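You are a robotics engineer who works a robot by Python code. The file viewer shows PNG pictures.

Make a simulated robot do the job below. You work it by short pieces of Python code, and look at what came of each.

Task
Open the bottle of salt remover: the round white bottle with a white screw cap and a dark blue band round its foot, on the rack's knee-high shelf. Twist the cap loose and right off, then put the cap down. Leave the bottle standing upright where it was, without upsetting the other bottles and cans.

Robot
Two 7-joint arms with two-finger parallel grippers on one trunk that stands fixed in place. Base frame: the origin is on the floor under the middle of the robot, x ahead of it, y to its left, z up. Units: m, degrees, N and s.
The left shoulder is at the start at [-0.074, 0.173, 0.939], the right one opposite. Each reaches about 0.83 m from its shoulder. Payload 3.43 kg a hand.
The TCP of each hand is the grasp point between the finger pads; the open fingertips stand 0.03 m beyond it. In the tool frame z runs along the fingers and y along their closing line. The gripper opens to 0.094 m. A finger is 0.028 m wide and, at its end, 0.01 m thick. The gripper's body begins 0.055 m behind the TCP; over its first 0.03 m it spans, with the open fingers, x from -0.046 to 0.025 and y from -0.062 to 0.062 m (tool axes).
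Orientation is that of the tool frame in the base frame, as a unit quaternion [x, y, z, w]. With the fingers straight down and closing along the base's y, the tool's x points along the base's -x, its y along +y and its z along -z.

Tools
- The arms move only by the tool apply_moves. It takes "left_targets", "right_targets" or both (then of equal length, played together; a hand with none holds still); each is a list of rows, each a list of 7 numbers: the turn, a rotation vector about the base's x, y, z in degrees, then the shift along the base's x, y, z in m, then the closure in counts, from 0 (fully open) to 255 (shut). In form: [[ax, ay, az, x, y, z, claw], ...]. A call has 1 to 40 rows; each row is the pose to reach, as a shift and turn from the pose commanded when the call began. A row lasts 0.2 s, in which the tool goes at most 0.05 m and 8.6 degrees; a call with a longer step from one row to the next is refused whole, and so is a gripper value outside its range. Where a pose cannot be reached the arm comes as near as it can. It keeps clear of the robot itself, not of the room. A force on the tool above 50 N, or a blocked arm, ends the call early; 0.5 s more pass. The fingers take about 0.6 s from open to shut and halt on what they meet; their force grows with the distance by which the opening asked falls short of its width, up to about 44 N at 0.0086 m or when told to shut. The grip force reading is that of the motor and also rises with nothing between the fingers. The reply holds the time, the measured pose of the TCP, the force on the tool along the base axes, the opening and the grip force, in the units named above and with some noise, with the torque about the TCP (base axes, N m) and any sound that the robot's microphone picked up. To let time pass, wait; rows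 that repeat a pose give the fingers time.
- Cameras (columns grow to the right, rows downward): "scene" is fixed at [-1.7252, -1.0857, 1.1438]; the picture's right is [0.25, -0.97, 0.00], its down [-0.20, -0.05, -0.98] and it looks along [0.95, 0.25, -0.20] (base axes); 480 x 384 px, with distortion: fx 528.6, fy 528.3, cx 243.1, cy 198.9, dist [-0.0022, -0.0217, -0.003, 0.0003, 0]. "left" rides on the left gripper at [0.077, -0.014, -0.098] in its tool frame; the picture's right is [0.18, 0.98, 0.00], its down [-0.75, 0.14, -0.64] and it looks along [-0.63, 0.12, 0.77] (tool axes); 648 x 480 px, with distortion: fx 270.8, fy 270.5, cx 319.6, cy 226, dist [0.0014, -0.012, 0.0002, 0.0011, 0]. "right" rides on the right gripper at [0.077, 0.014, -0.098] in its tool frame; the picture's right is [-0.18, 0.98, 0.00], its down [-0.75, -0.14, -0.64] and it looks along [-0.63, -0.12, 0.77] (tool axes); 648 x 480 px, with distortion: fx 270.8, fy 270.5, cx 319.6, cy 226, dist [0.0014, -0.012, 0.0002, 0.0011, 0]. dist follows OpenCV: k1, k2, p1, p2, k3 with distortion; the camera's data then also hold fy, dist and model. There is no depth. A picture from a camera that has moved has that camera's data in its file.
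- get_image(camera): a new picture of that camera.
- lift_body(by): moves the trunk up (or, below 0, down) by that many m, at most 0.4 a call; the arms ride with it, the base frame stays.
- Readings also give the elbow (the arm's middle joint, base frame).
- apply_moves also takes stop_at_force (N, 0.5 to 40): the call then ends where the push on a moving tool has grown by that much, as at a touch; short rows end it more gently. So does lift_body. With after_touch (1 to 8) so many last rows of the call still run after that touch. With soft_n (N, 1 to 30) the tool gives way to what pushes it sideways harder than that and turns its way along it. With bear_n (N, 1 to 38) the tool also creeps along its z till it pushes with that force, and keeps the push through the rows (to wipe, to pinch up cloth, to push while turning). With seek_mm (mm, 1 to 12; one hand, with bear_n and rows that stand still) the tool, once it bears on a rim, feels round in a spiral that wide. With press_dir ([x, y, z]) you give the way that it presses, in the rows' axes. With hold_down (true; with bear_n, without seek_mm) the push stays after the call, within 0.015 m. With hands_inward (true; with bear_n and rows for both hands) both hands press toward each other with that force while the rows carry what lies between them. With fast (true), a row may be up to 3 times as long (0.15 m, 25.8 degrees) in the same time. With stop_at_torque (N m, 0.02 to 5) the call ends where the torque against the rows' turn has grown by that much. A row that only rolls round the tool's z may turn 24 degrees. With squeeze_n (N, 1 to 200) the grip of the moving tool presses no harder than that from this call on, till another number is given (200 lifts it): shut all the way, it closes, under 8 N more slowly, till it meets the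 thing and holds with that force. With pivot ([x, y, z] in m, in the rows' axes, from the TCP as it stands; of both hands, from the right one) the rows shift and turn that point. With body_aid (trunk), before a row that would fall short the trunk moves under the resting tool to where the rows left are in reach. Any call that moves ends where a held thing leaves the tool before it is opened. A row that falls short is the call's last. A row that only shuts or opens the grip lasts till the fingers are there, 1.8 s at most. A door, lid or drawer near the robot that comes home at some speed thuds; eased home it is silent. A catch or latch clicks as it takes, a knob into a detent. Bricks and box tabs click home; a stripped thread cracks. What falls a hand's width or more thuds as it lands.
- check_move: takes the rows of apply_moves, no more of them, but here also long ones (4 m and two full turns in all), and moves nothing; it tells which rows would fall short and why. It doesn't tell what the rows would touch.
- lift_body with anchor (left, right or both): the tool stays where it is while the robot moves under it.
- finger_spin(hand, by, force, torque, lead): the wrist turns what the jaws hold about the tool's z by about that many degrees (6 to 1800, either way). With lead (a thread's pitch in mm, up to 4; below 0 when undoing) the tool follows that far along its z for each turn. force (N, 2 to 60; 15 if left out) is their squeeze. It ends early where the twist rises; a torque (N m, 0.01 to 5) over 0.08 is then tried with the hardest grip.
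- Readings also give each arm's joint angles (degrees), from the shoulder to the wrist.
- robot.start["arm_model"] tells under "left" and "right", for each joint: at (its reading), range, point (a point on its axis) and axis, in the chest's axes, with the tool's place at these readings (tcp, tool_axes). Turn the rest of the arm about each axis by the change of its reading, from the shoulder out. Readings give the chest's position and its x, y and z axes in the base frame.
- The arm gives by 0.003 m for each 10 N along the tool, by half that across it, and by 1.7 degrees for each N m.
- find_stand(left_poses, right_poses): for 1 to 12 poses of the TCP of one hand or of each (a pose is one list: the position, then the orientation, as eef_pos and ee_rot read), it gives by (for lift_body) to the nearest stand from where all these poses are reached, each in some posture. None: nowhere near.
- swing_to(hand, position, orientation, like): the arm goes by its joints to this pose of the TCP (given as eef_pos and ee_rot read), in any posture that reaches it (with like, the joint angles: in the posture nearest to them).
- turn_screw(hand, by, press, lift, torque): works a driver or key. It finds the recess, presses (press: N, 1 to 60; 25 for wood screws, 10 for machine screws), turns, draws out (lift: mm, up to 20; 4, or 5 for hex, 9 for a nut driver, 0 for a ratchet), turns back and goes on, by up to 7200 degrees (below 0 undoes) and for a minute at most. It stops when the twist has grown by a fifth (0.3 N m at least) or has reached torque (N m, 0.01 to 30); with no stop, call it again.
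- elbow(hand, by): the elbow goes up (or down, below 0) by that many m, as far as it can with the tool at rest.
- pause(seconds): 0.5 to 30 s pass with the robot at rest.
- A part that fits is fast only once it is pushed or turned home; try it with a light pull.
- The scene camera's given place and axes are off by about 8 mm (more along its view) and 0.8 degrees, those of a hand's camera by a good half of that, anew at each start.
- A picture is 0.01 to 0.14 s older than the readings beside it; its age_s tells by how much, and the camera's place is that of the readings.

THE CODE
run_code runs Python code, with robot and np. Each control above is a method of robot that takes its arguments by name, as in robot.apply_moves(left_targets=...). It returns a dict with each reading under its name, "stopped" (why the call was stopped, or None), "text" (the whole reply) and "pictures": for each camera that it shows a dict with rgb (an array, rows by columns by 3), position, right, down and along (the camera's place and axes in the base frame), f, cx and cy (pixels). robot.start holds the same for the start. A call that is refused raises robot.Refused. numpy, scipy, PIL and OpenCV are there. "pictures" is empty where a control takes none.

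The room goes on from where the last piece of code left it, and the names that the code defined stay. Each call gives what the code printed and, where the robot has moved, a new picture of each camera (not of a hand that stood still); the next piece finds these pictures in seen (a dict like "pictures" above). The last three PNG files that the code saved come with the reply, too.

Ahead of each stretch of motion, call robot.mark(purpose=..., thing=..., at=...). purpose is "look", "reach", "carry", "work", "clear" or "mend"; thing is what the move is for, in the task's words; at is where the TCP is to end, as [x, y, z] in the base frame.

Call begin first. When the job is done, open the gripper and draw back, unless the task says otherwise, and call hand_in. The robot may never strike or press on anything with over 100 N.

Request:
begin()

```text
The code runs in /workdir/runs/start0.
time_s: 0.0
left_eef_pos: [0.3598, -0.0528, 0.8871]
left_ee_rot: [0.0, 1.0, 0.0, 0.0]
left_contact_force: [-0.3, -0.2, -0.5]
left_torque: [0.01, -0.02, 0.0]
left_opening: 0.0939
left_grasp_force: 0.1
left_joint angles: [-37.6, 35.1, -2.4, 82.7, -22.7, 67.1, 43.6]
left_elbow: [0.1419, 0.1351, 1.1798]
right_eef_pos: [0.0426, -0.5259, 0.911]
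right_ee_rot: [0.0, 1.0, 0.0, 0.0]
right_contact_force: [-0.2, 0.2, 0.5]
right_torque: [0.03, -0.01, 0.02]
right_opening: 0.0938
right_grasp_force: 0.0
right_joint angles: [58.6, -10.3, -11.7, 110.7, 1.3, 57.2, -72.8]
right_elbow: [-0.0382, -0.269, 1.245]
trunk travel left (down, up): [-0.216, 0.119]
chest position: [-0.1036, -0.0, 0.9452]
chest axes: [[0.9841, 0.0002, -0.1776], [-0.0002, 1.0, 0.0], [0.1776, 0.0, 0.9841]]
at 0 s; pictures: scene, right, left
```

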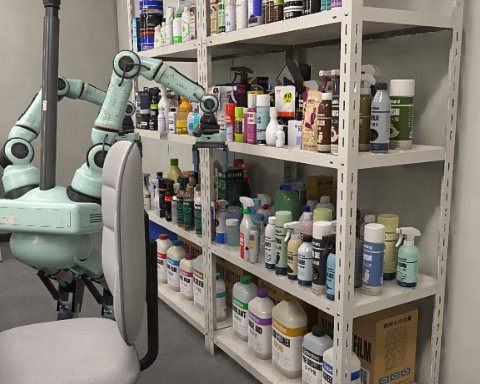

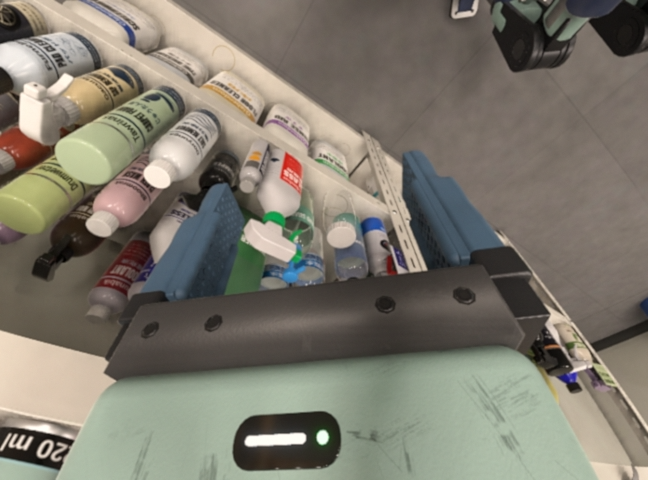

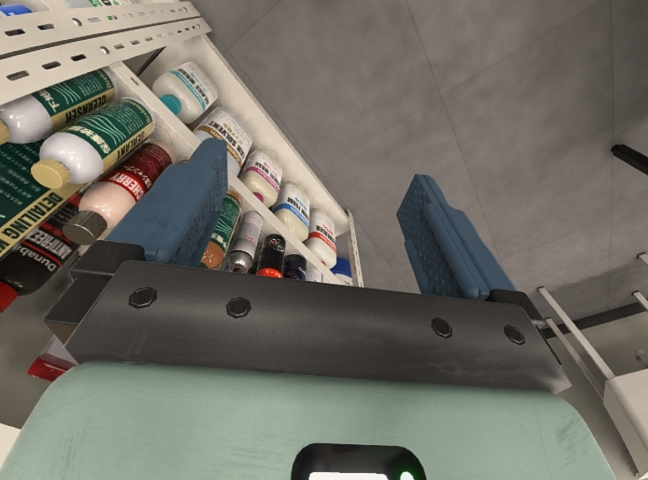

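```python
from PIL import Image
import cv2, json
s=robot.start
print(s.keys())
for k,v in s.items():
    if k not in('pictures','text'): print(k,v)
P0=s['pictures']
for c,p in P0.items():
    print(c,{k:v for k,v in p.items() if k!='rgb'})
def crop(p,box,sc,name):
    im=Image.fromarray(p['rgb']).crop(box)
    im.resize((int(im.width*sc),int(im.height*sc)),Image.BICUBIC).save(name)
crop(P0['scene'],(0,0,480,384),3,'a.png')
crop(P0['scene'],(200,160,380,330),7,'b.png')
crop(P0['right'],(0,0,440,340),3,'c.png')
```

```text
dict_keys(['stopped', 'text', 'time_s', 'left_eef_pos', 'left_ee_rot', 'left_contact_force', 'left_torque', 'left_opening', 'left_grasp_force', 'left_joint angles', 'left_elbow', 'right_eef_pos', 'right_ee_rot', 'right_contact_force', 'right_torque', 'right_opening', 'right_grasp_force', 'right_joint angles', 'right_elbow', 'trunk travel left (down, up)', 'chest position', 'chest axes', 'pictures', 'arm_model'])
stopped None
time_s 0.0
left_eef_pos [0.3598, -0.0528, 0.8871]
left_ee_rot [0.0, 1.0, 0.0, 0.0]
left_contact_force [-0.3, -0.2, -0.5]
left_torque [0.01, -0.02, 0.0]
left_opening 0.0939
left_grasp_force 0.1
left_joint angles [-37.6, 35.1, -2.4, 82.7, -22.7, 67.1, 43.6]
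left_elbow [0.1419, 0.1351, 1.1798]
right_eef_pos [0.0426, -0.5259, 0.911]
right_ee_rot [0.0, 1.0, 0.0, 0.0]
right_contact_force [-0.2, 0.2, 0.5]
right_torque [0.03, -0.01, 0.02]
right_opening 0.0938
right_grasp_force 0.0
right_joint angles [58.6, -10.3, -11.7, 110.7, 1.3, 57.2, -72.8]
right_elbow [-0.0382, -0.269, 1.245]
trunk travel left (down, up) [-0.216, 0.119]
chest position [-0.1036, -0.0, 0.9452]
chest axes [[0.9841, 0.0002, -0.1776], [-0.0002, 1.0, 0.0], [0.1776, 0.0, 0.9841]]
arm_model {'left': {'at': [-37.56, 35.11, -2.42, 82.66, -22.68, 67.12, 43.55], 'range': [[-129.0, 129.0], [-84.0, 118.0], [-147.0, 147.0], [2.0, 147.0], [-164.0, 164.0], [-115.0, 115.0], [-172.0, 172.0]], 'point': [[0.03, 0.1192, -0.1485], [0.03, 0.1734, 0.0], [0.0741, 0.1687, 0.086], [0.2009, 0.1352, 0.273], [0.2831, 0.0759, 0.2809], [0.4301, -0.0525, 0.2275], [0.4425, -0.0525, 0.1586]], 'axis': [[0.0, 0.3429, 0.9394], [0.6096, 0.7447, -0.2718], [-0.456, 0.0489, -0.8887], [0.5816, 0.7721, -0.256], [-0.7264, 0.6346, 0.2639], [0.6779, 0.7249, 0.1224], [-0.1777, 0.0, 0.9841]], 'slides': [False, False, False, False, False, False, False], 'tcp': [0.4665, -0.0525, 0.0257], 'tool_axes': [[-0.9841, -0.0003, -0.1777], [-0.0003, 1.0, -0.0001], [0.1777, 0.0, -0.9841]]}, 'right': {'at': [58.59, -10.28, -11.71, 110.72, 1.28, 57.17, -72.83], 'range': [[-129.0, 129.0], [-84.0, 118.0], [-147.0, 147.0], [2.0, 147.0], [-164.0, 164.0], [-115.0, 115.0], [-172.0, 172.0]], 'point': [[0.03, -0.1192, -0.1485], [0.03, -0.1734, 0.0], [0.021, -0.1922, 0.0945], [0.0117, -0.2691, 0.3094], [0.0451, -0.3637, 0.2932], [0.1141, -0.5262, 0.1942], [0.1265, -0.5262, 0.1253]], 'axis': [[0.0, 0.3429, -0.9394], [0.8535, 0.4895, 0.1787], [-0.093, -0.1943, 0.9765], [0.9398, 0.3068, 0.1506], [0.3405, -0.8028, -0.4895], [0.9402, 0.2953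, 0.1697], [0.1776, 0.0, -0.9841]], 'slides': [False, False, False, False, False, False, False], 'tcp': [0.1505, -0.5262, -0.0076], 'tool_axes': [[-0.9841, -0.0001, -0.1776], [-0.0001, 1.0, 0.0], [0.1776, 0.0, -0.9841]]}}
scene {'position': array([-1.7252, -1.0857,  1.1438]), 'right': array([ 0.252 , -0.9677,  0.    ]), 'down': array([-0.1953, -0.0509, -0.9794]), 'along': array([ 0.9478,  0.2468, -0.2018]), 'f': 528.6, 'cx': 243.1, 'cy': 198.9, 'fy': 528.3, 'dist': array([-0.0022, -0.0217, -0.003 ,  0.0003,  0.    ]), 'model': 'radial', 'age_s': 0.045}
right {'position': array([-0.0356, -0.5112,  1.0067]), 'right': array([ 0.1843,  0.9829, -0.0017]), 'down': array([ 0.7537, -0.1402,  0.642 ]), 'along': array([ 0.6308, -0.1196, -0.7667]), 'f': 270.8, 'cx': 319.6, 'cy': 226.0, 'fy': 270.5, 'dist': array([ 0.0014, -0.012 ,  0.0002,  0.0011,  0.    ]), 'model': 'radial', 'age_s': 0.029}
left {'position': array([ 0.2831, -0.0664,  0.9843]), 'right': array([-1.822e-01,  9.832e-01, -1.000e-04]), 'down': array([0.7535, 0.1397, 0.6425]), 'along': array([ 0.6316,  0.117 , -0.7664]), 'f': 270.8, 'cx': 319.6, 'cy': 226.0, 'fy': 270.5, 'dist': array([ 0.0014, -0.012 ,  0.0002,  0.0011,  0.    ]), 'model': 'radial', 'age_s': 0.054}
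at 0 s; pictures: a.png, b.png, c.png
```

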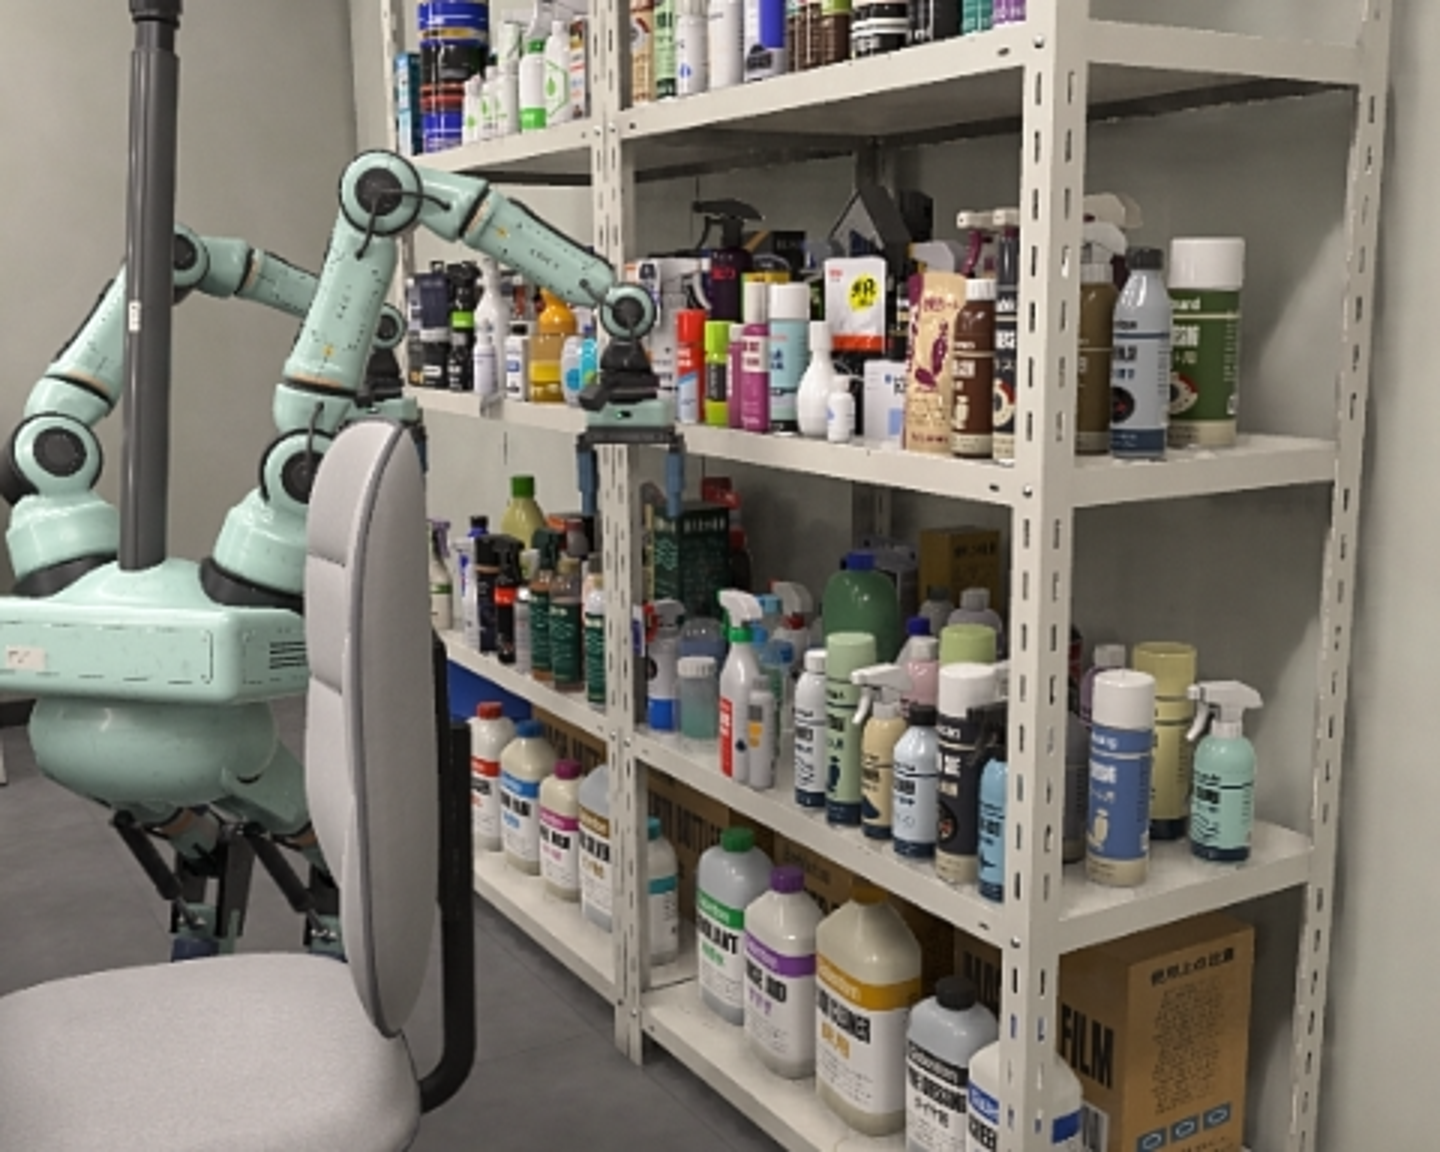

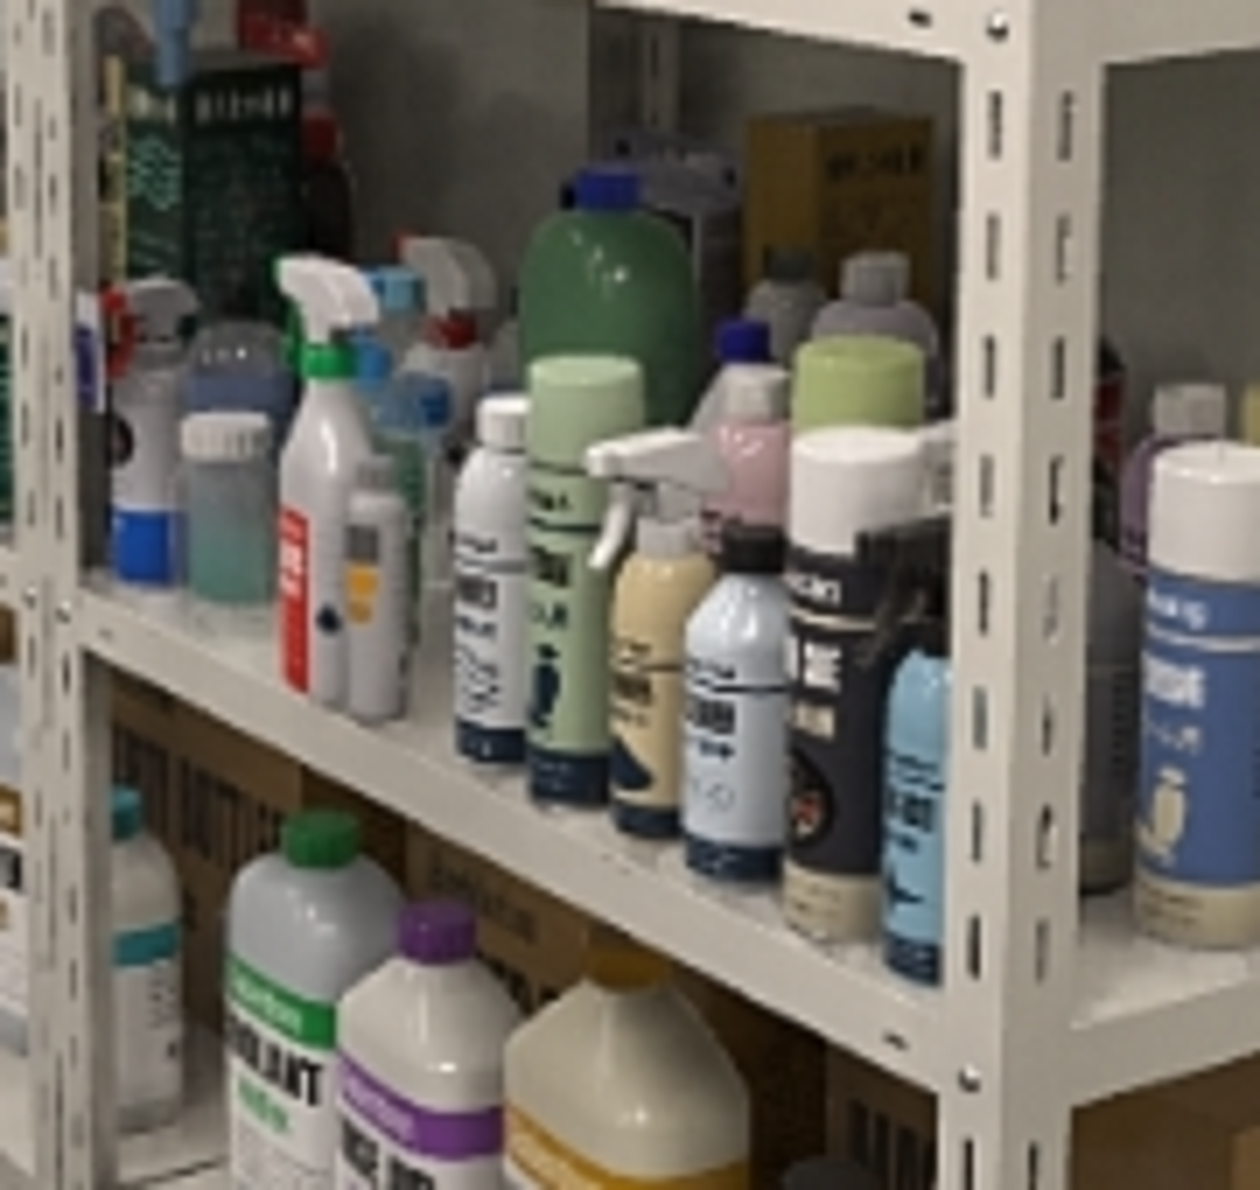

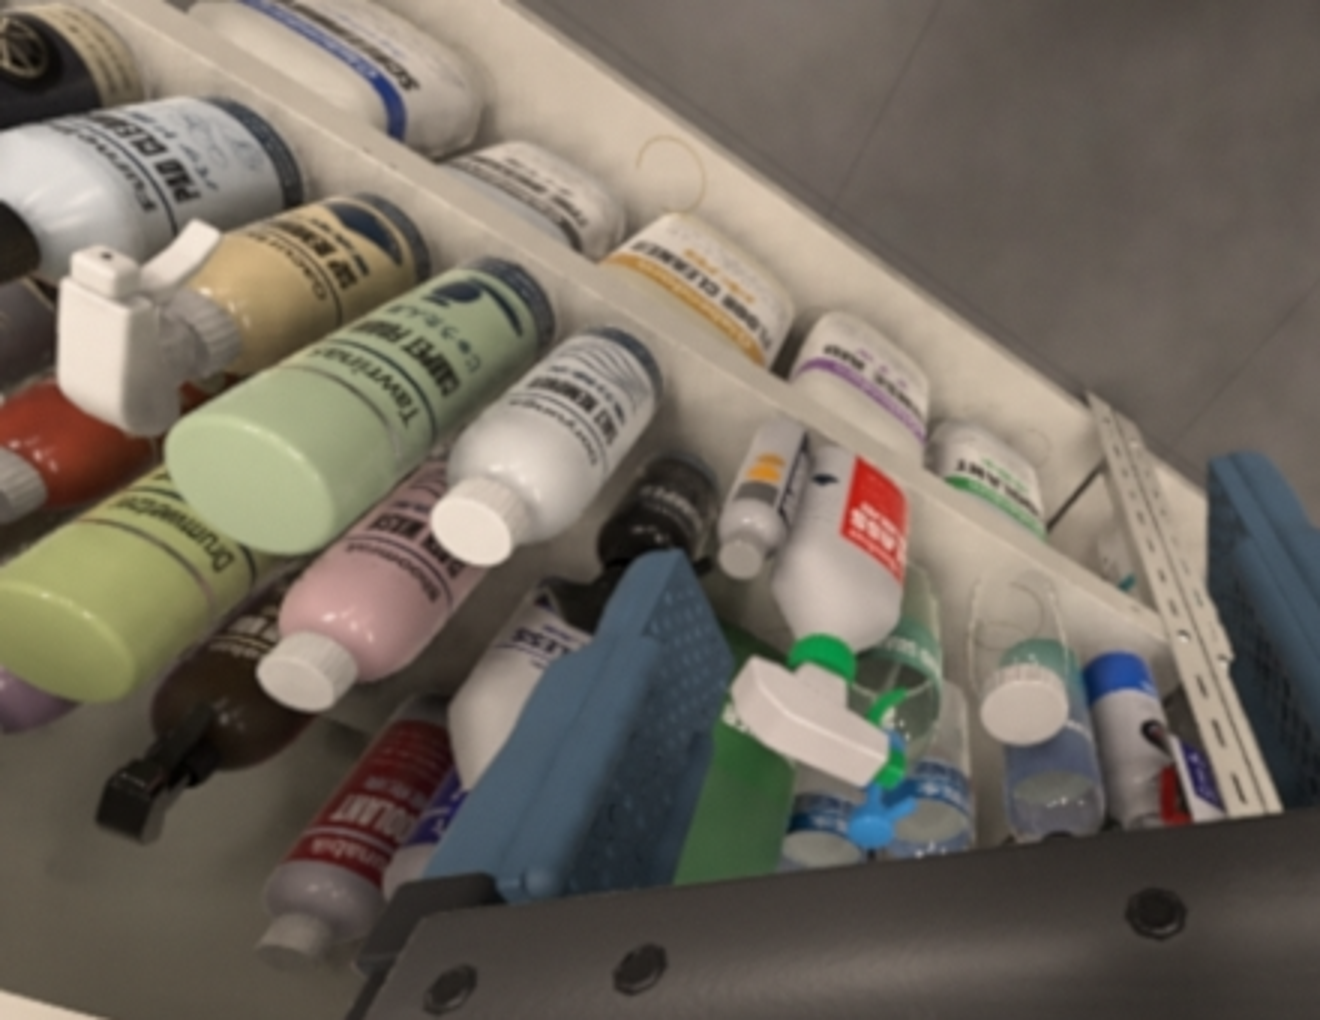

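```python
from scipy.spatial.transform import Rotation as R
np.set_printoptions(precision=4,suppress=True,linewidth=150)
def K(p): return np.array([[p['f'],0,p['cx']],[0,p.get('fy',p['f']),p['cy']],[0,0,1.]])
def ray(p,u,v):
    x,y=cv2.undistortPoints(np.array([[[u,v]]],float),K(p),np.array(p['dist'],float))[0,0]
    d=x*np.array(p['right'])+y*np.array(p['down'])+np.array(p['along'])
    return np.array(p['position']),d/np.linalg.norm(d)
def proj(p,X):
    X=np.atleast_2d(np.array(X,float))-p['position']
    C=X@np.array([p['right'],p['down'],p['along']]).T
    return cv2.projectPoints(C,np.zeros(3),np.zeros(3),K(p),np.array(p['dist'],float))[0][:,0]
def tri(obs):
    A=np.zeros((3,3));b=np.zeros(3);rs=[]
    for p,u,v in obs:
        o,d=ray(p,u,v);M=np.eye(3)-np.outer(d,d);A+=M;b+=M@o;rs.append((o,M))
    X=np.linalg.solve(A,b)
    return X,[round(float(np.linalg.norm(M@(X-o))),4) for o,M in rs]
def onz(p,u,v,z):
    o,d=ray(p,u,v);return o+d*(z-o[2])/d[2]
S=P0['scene'];Rr=P0['right'];Ll=P0['left']
def sb(x,y): return (200+(x+.5)/7-.5,160+(y+.5)/7-.5)
def rc(x,y): return ((x+.5)/3-.5,(y+.5)/3-.5)
for n,a,b in [('salt cap',(508,402),(472,524)),('green can',(585,367),(247,482)),('pink',(755,372),(297,676)),('lime',(860,348),(50,640)),('jar',(226,418),(1024,708)),('small',(374,460),(742,557)),('green collar',(328,360),(822,660))]:
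    print(n,tri([(S,*sb(*a)),(Rr,*rc(*b))]))
# average several pictures for less noise
def avg(cam,n=8):
    ps=[robot.get_image(camera=cam)['pictures'][cam] for i in range(n)]
    p=dict(ps[-1]);p['rgb']=np.mean([q['rgb'].astype(float) for q in ps],0).round().astype(np.uint8)
    for k in('position','right','down','along'): p[k]=np.mean([q[k] for q in ps],0)
    return p
S=avg('scene',4);Rr=avg('right',4);Ll=avg('left',4)
crop(Rr,(100,80,280,230),7,'a.png')
crop(Ll,(0,0,400,330),3,'b.png')
crop(S,(235,195,315,290),12,'c.png')
```

```text
salt cap (array([ 0.0852, -0.7302,  0.7056]), [0.011, 0.011])
green can (array([ 0.0417, -0.7765,  0.7369]), [0.0105, 0.0105])
pink (array([ 0.1371, -0.8468,  0.7168]), [0.0095, 0.0095])
lime (array([ 0.085 , -0.9046,  0.7439]), [0.0086, 0.0086])
jar (array([ 0.2953, -0.5239,  0.6315]), [0.0123, 0.0123])
small (array([ 0.1487, -0.6471,  0.6529]), [0.0125, 0.0125])
green collar (array([ 0.1861, -0.6116,  0.6974]), [0.012, 0.012])
at 0 s; pictures: a.png, b.png, c.png
```

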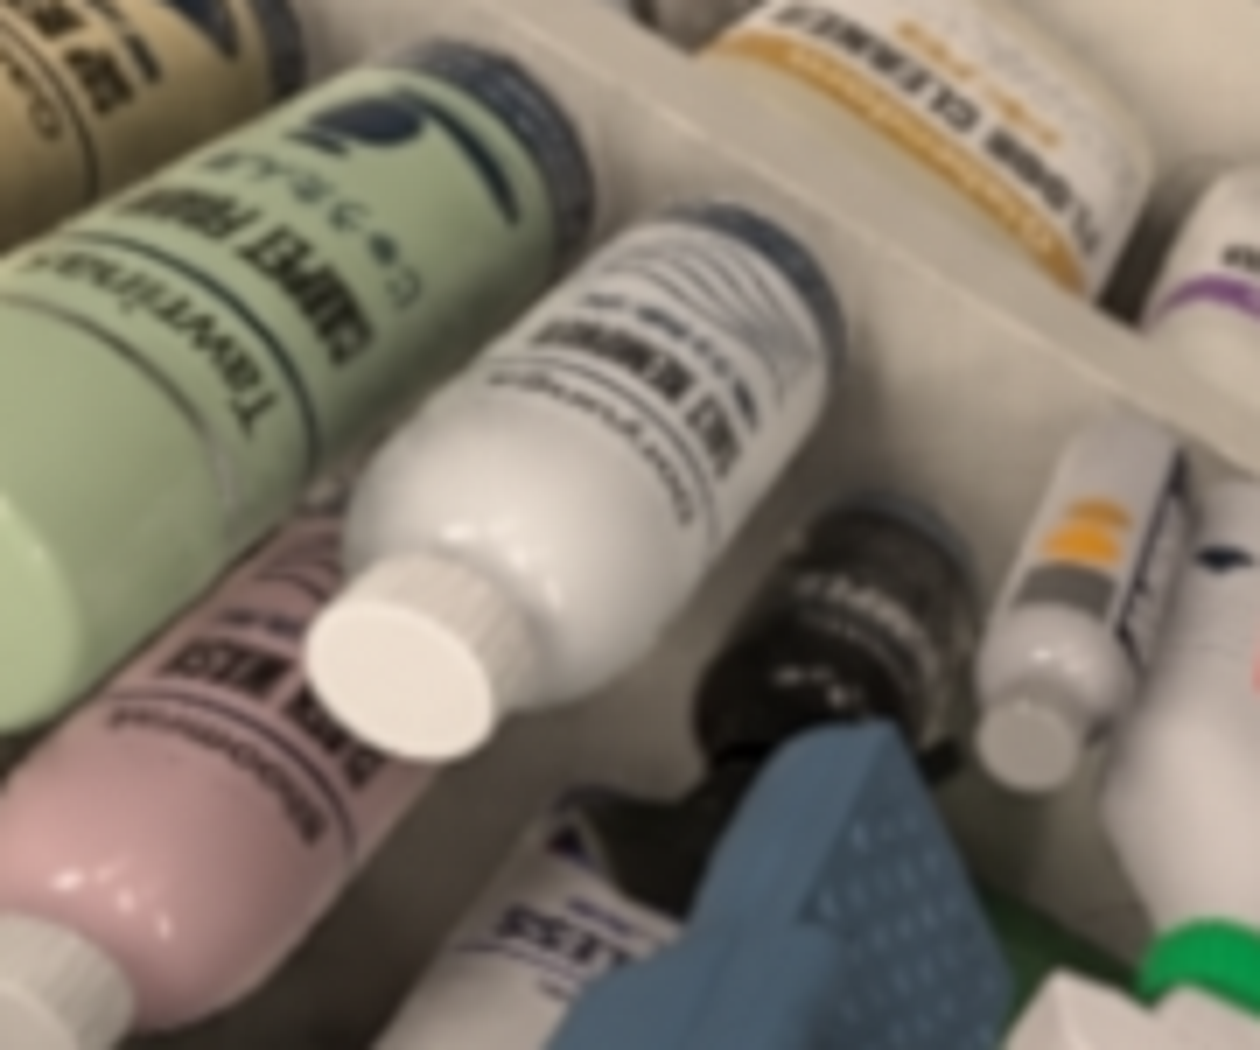

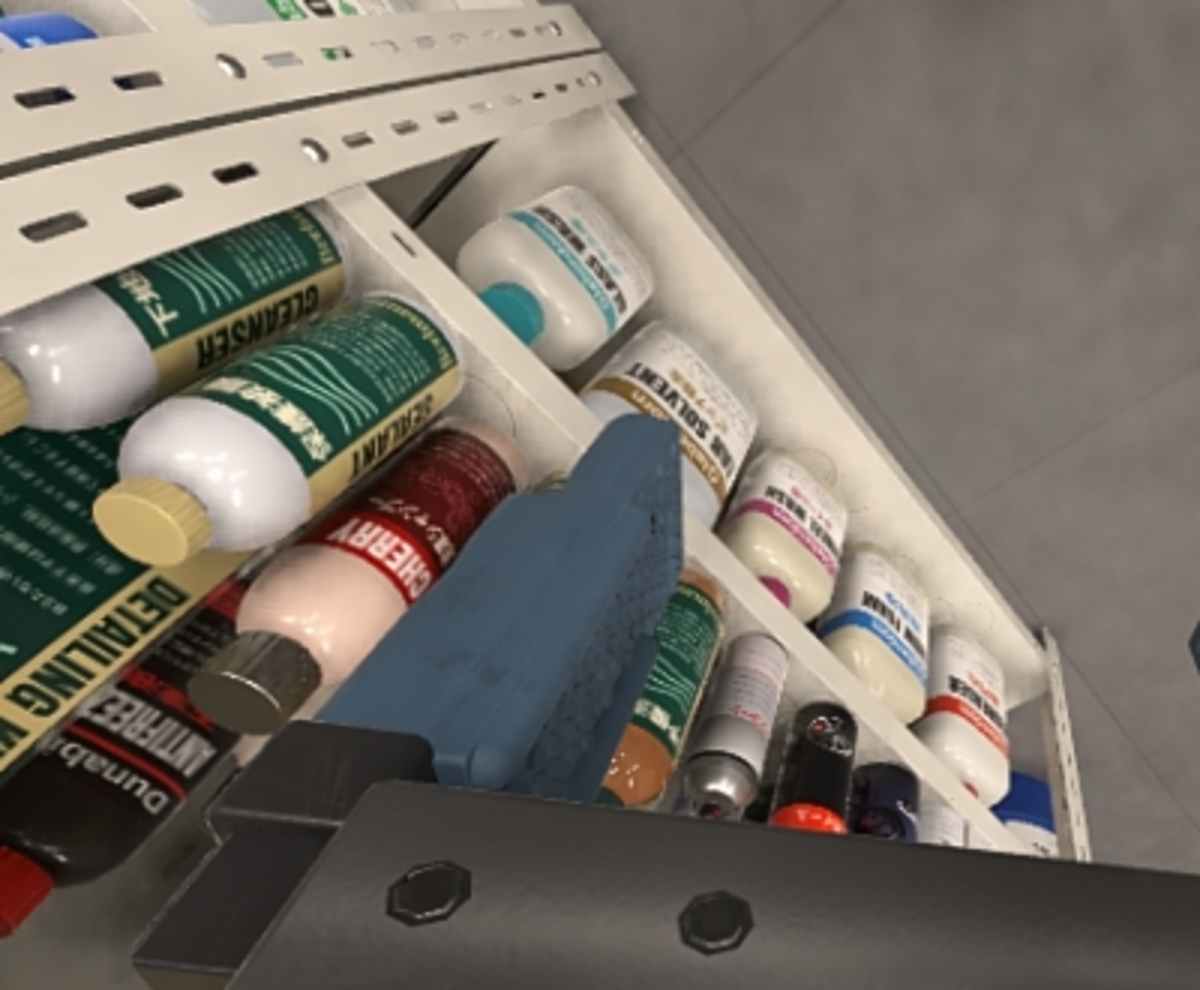

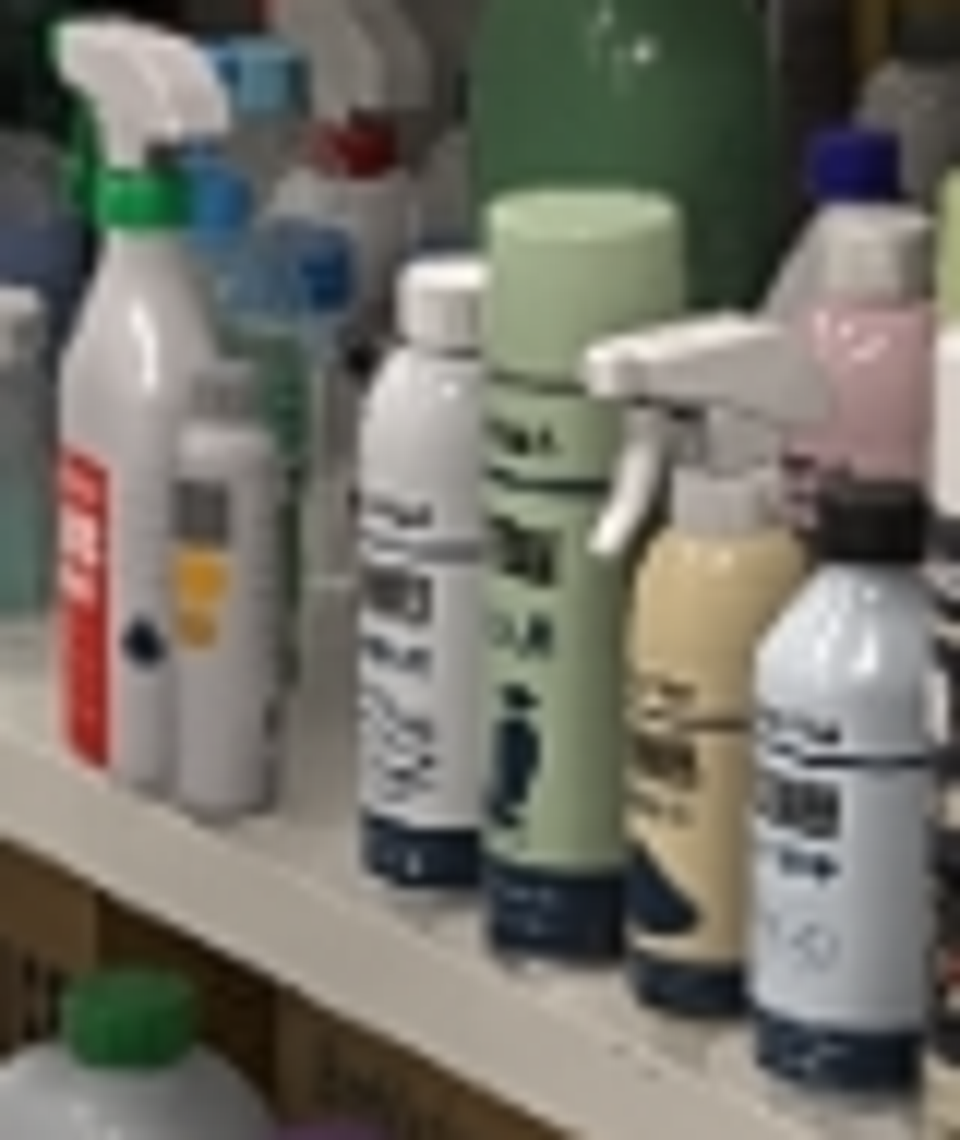

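```python
from PIL import ImageDraw
def overlay(p,box,sc,name,pts=None,lines=None):
    im=Image.fromarray(p['rgb']).crop(box);im=im.resize((int(im.width*sc),int(im.height*sc)),Image.BICUBIC)
    d=ImageDraw.Draw(im)
    f=lambda X:[((u+.5-box[0])*sc,(v+.5-box[1])*sc) for u,v in proj(p,X)]
    if pts is not None:
        for x,y in f(pts): d.ellipse([x-3,y-3,x+3,y+3],outline=(255,0,0),width=2)
    for L in lines or []: d.line(f(L),fill=(255,0,0),width=1)
    im.save(name)
def toolpts(pos,q,L): return np.array(pos)+R.from_quat(q).apply(L)
def fingerlines(pos,q,op):
    out=[]
    for sg in(1,-1):
        out.append(toolpts(pos,q,[[0.014,sg*op/2,-0.055],[0.014,sg*op/2,0.03],[-0.014,sg*op/2,0.03],[-0.014,sg*op/2,-0.055]]))
    out.append(toolpts(pos,q,[[.025,.062,-.055],[.025,-.062,-.055],[-.046,-.062,-.055],[-.046,.062,-.055],[.025,.062,-.055]]))
    return out
overlay(S,(110,90,240,185),9,'a.png',lines=fingerlines(s['right_eef_pos'],s['right_ee_rot'],.094)+fingerlines(s['left_eef_pos'],s['left_ee_rot'],.094))
overlay(Rr,(0,0,648,480),2,'b.png',lines=fingerlines(s['right_eef_pos'],s['right_ee_rot'],.094))
overlay(Ll,(0,0,648,480),2,'c.png',lines=fingerlines(s['left_eef_pos'],s['left_ee_rot'],.094))
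```

```text
at 0 s; pictures: a.png, b.png, c.png
```

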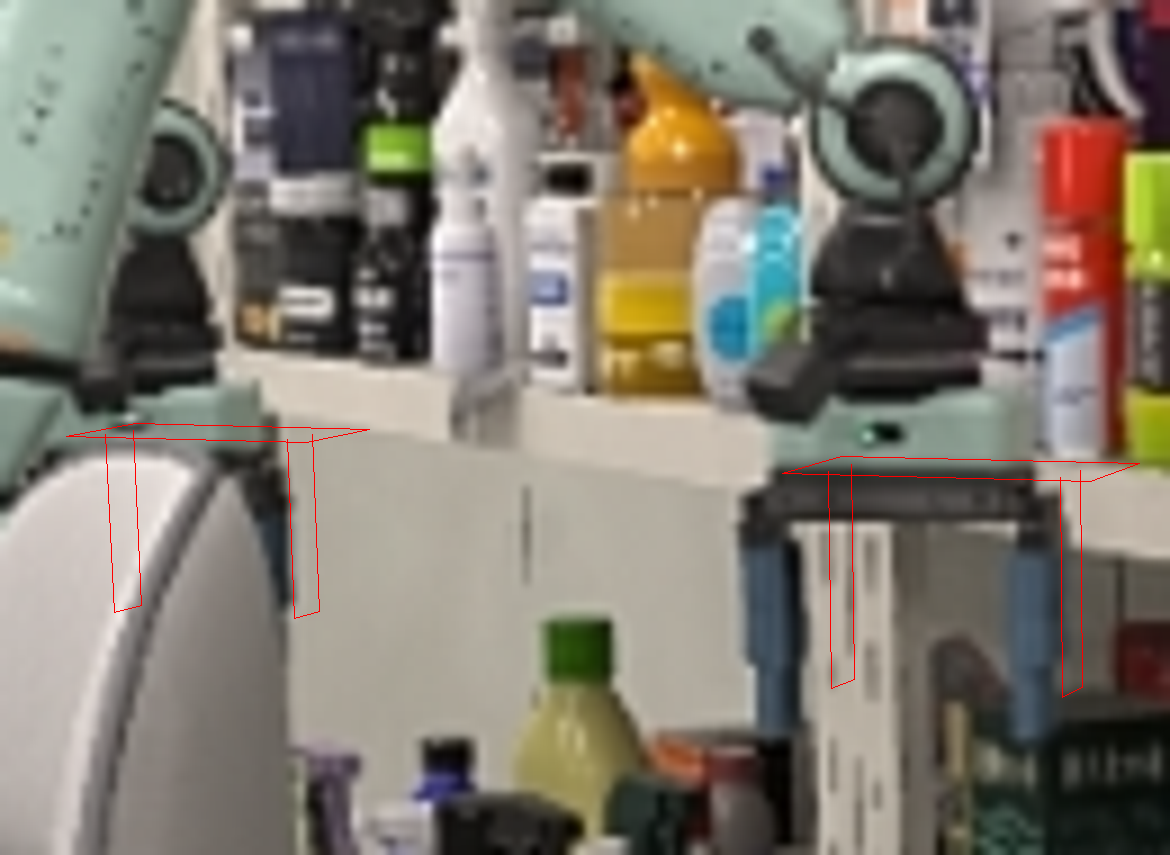

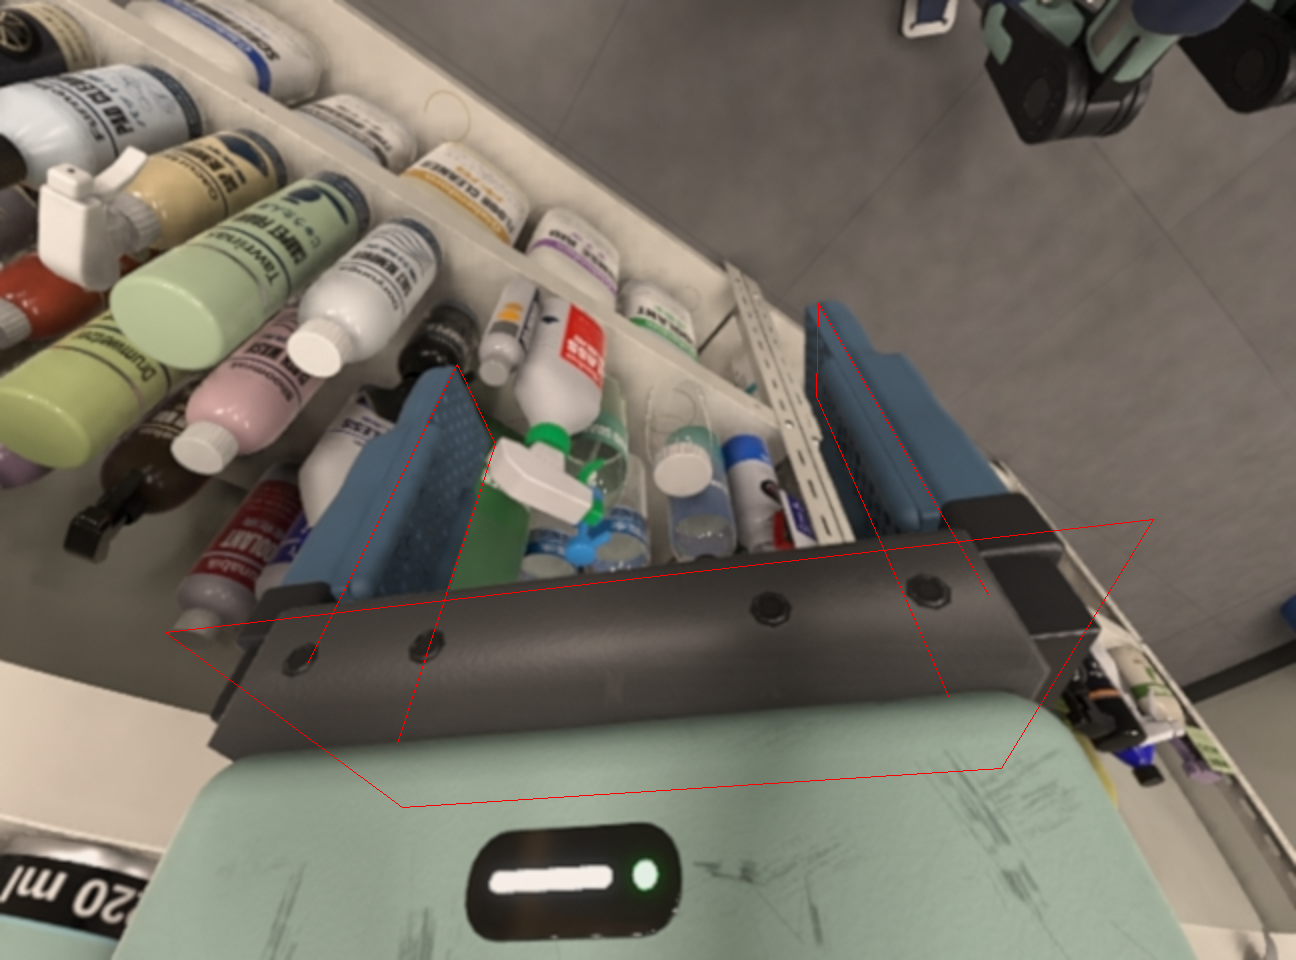

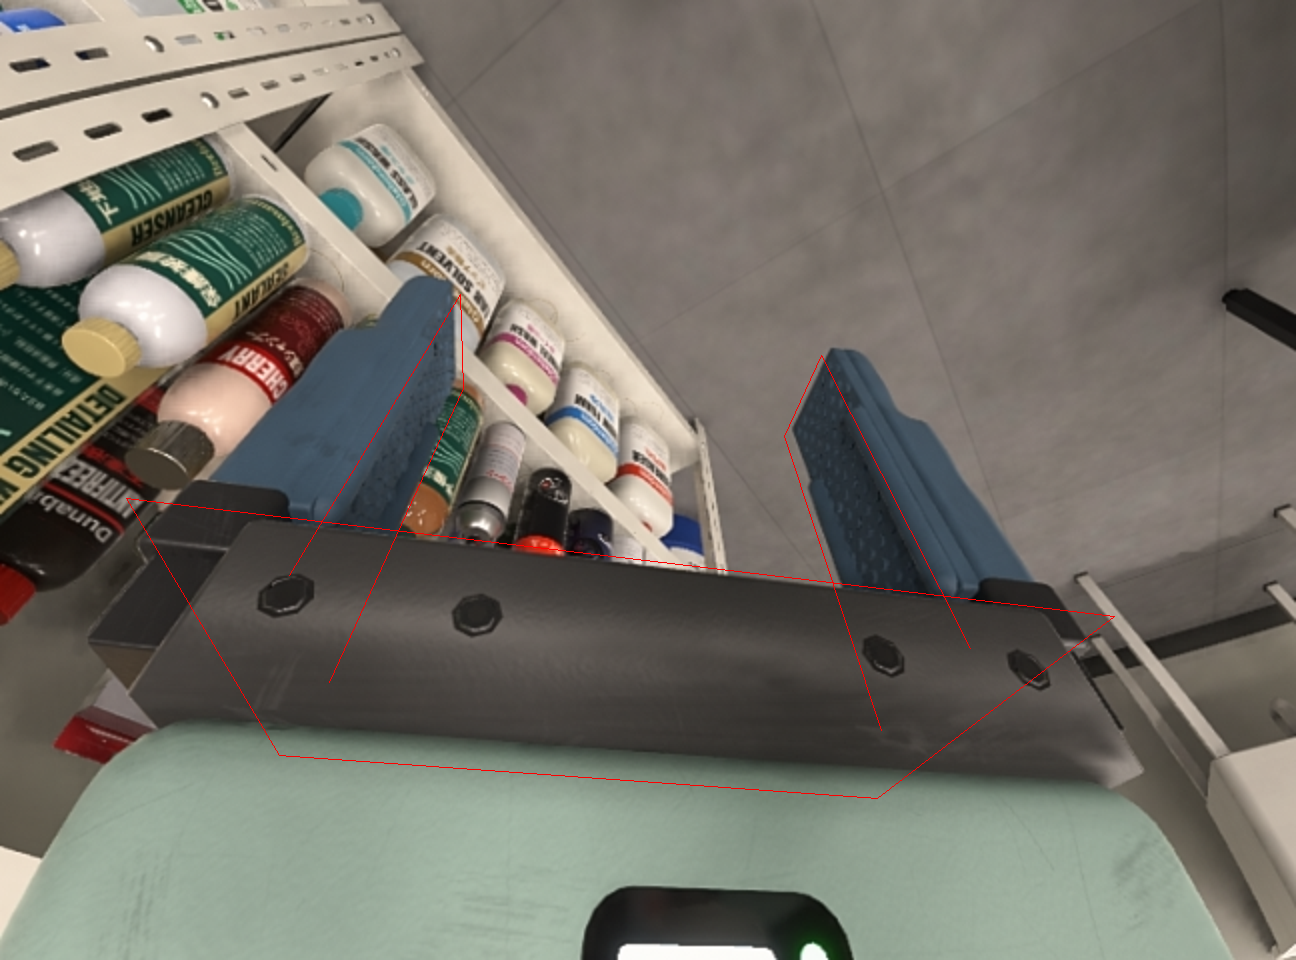

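```python
def fixS(p):
    p=dict(p)
    rv=np.array(p['down'])*(5.3/528)+np.array(p['right'])*(6.0/528)
    r=R.from_rotvec(rv)
    for k in('right','down','along'): p[k]=r.apply(p[k])
    return p
S2=fixS(S)
X=[0.0426,-0.5259,0.881];print(proj(S,X),proj(S2,X))
for n,a,b in [('salt cap',(508,402),(472,524)),('green can',(585,367),(247,482)),('pink',(755,372),(297,676)),('lime',(860,348),(50,640)),('jar',(226,418),(1024,708)),('small',(374,460),(742,557)),('green collar',(328,360),(822,660))]:
    print(n,tri([(S2,*sb(*a)),(Rr,*rc(*b))]))
crop(S,(190,230,370,384),7,'a.png')
crop(Rr,(300,110,460,290),7,'b.png')
crop(S,(190,110,460,200),5,'c.png')
```

```text
[[215.8417 165.948 ]] [[210.5386 171.9578]]
salt cap (array([ 0.0883, -0.7379,  0.7177]), [0.0033, 0.0033])
green can (array([ 0.0455, -0.7848,  0.7474]), [0.0034, 0.0034])
pink (array([ 0.1419, -0.8568,  0.7266]), [0.0049, 0.0049])
lime (array([ 0.0895, -0.9153,  0.7529]), [0.0052, 0.0052])
jar (array([ 0.2843, -0.5355,  0.6543]), [0.0022, 0.0022])
small (array([ 0.1487, -0.6549,  0.6689]), [0.0018, 0.0018])
green collar (array([ 0.1845, -0.62  ,  0.7137]), [0.0027, 0.0027])
at 0 s; pictures: a.png, b.png, c.png
```

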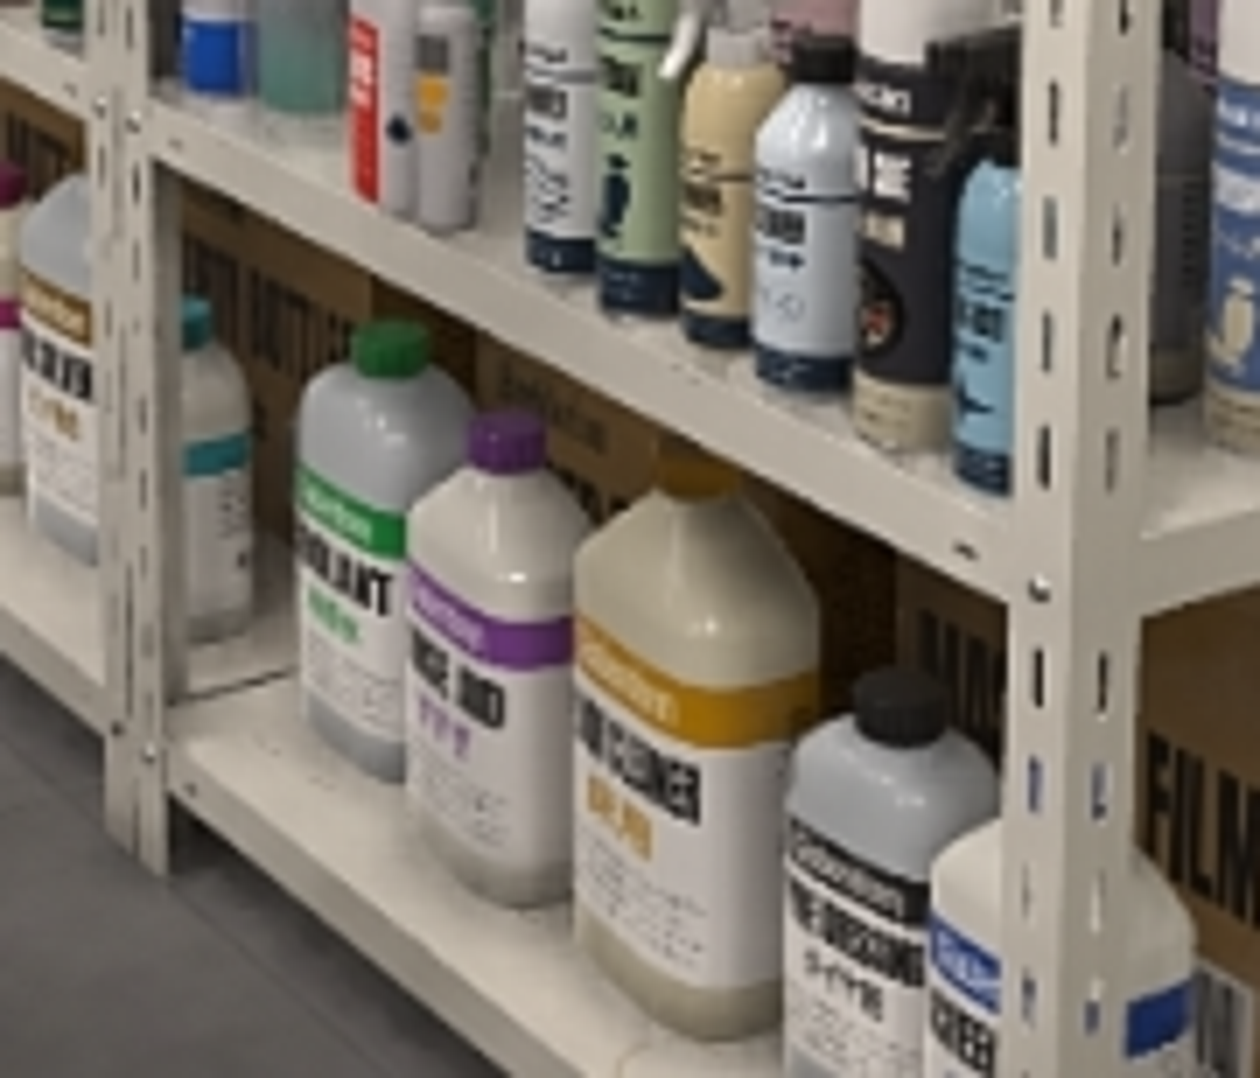

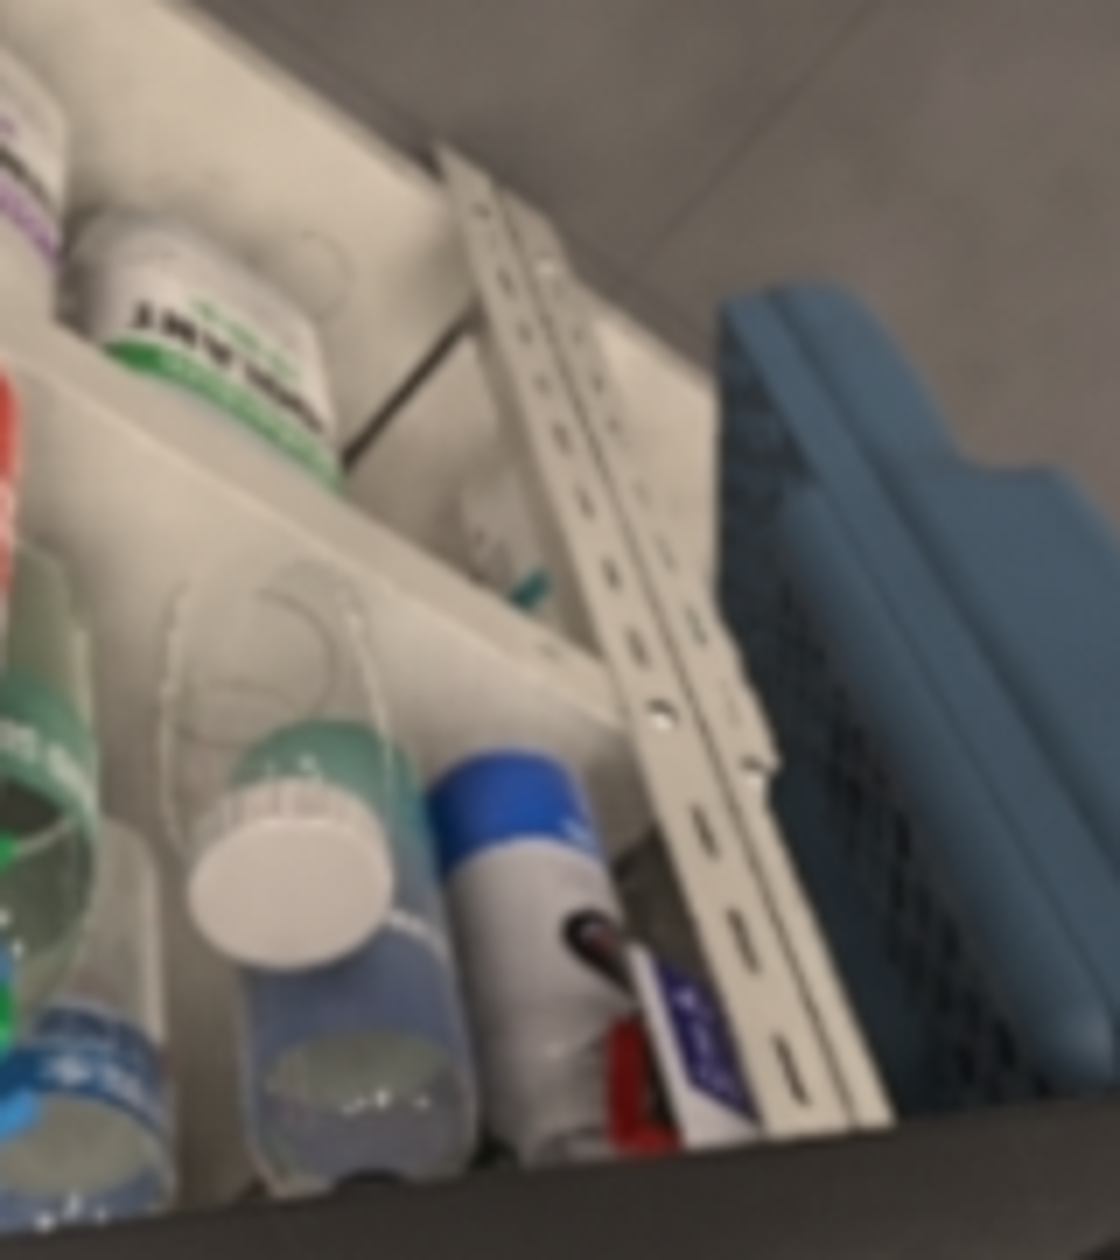

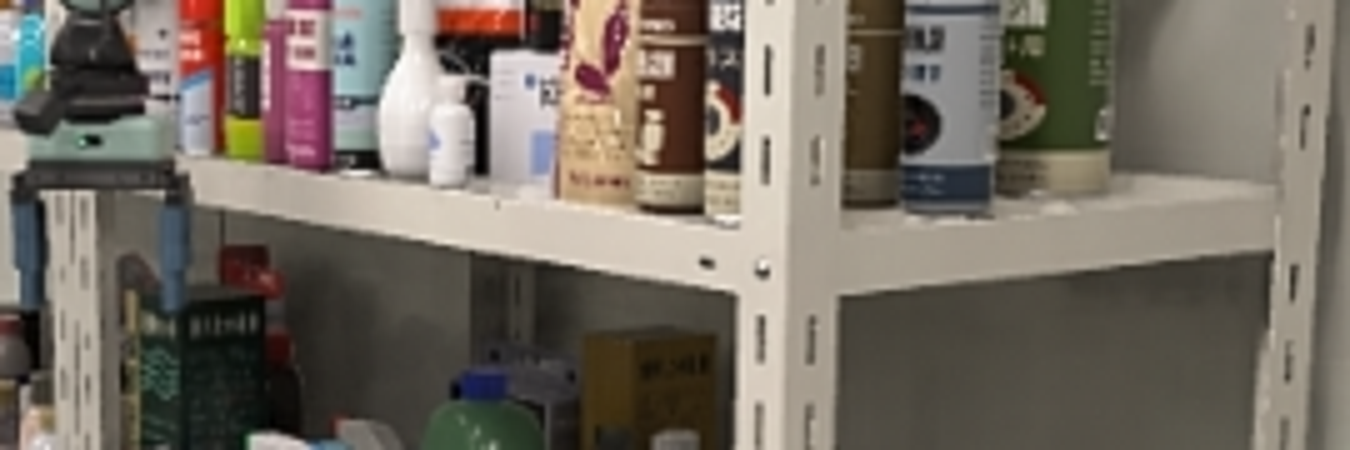

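```python
def cz(x,y,x0,y0,sc): return (x0+(x+.5)/sc-.5,y0+(y+.5)/sc-.5)
r1=tri([(S2,*cz(135,123,190,230,7)),(Rr,*cz(660,716,300,110,7)),(Ll,*rc(230,66))]);print('rivet1',r1)
print(tri([(Rr,*cz(660,716,300,110,7)),(Ll,*rc(230,66))]))
r2=tri([(S2,*cz(101,106,190,230,7)),(Rr,*cz(754,775,300,110,7)),(Ll,*rc(314,151))]);print('rivet2',r2)
print('low rivet',tri([(S2,*cz(150,752,190,230,7)),(Rr,*cz(481,209,300,110,7)),(Ll,*rc(553,29))]))
print('foot',onz(S2,*cz(168,876,190,230,7),0),onz(Rr,*cz(440,143,300,110,7),0))
zr=r1[0][2]
print('rivet right',onz(S2,*cz(1040,588,190,230,7),zr))
# shelf top edge
print('corner',tri([(S2,*cz(152,98,190,230,7)),(Rr,*cz(628,733,300,110,7))]))
for z in(0.52,0.53,0.54):
    print(z,[onz(Rr,*q,z) for q in [cz(628,733,300,110,7),cz(30,365,300,110,7),cz(1100,385,100,80,7),cz(620,113,100,80,7),rc(130,18)]],onz(S2,*cz(1010,528,190,230,7),z))
```

```text
rivet1 (array([ 0.3665, -0.4113,  0.5042]), [0.0019, 0.0015, 0.0031])
(array([ 0.367 , -0.4114,  0.5017]), [0.002, 0.002])
rivet2 (array([ 0.3979, -0.3798,  0.5041]), [0.0016, 0.002, 0.0027])
low rivet (array([ 0.3641, -0.4147,  0.0886]), [0.004, 0.0006, 0.004])
foot [ 0.3768 -0.4255  0.    ] [ 0.3615 -0.4248  0.    ]
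rivet right [-0.2114 -1.0026  0.5042]
corner (array([ 0.3546, -0.4271,  0.5262]), [0.0001, 0.0001])
0.52 [array([ 0.3596, -0.426 ,  0.52  ]), array([ 0.1979, -0.5872,  0.52  ]), array([ 0.1292, -0.66  ,  0.52  ]), array([ 0.0443, -0.7514,  0.52  ]), array([-0.1125, -0.9011,  0.52  ])] [-0.1864 -0.9873  0.52  ]
0.53 [array([ 0.3515, -0.4277,  0.53  ]), array([ 0.1931, -0.5856,  0.53  ]), array([ 0.1258, -0.657 ,  0.53  ]), array([ 0.0427, -0.7464,  0.53  ]), array([-0.1109, -0.8931,  0.53  ])] [-0.211  -0.9889  0.53  ]
0.54 [array([ 0.3434, -0.4295,  0.54  ]), array([ 0.1883, -0.5841,  0.54  ]), array([ 0.1224, -0.6539,  0.54  ]), array([ 0.041 , -0.7415,  0.54  ]), array([-0.1093, -0.8851,  0.54  ])] [-0.2357 -0.9905  0.54  ]
at 0 s; pictures: none, as the robot has not moved
```

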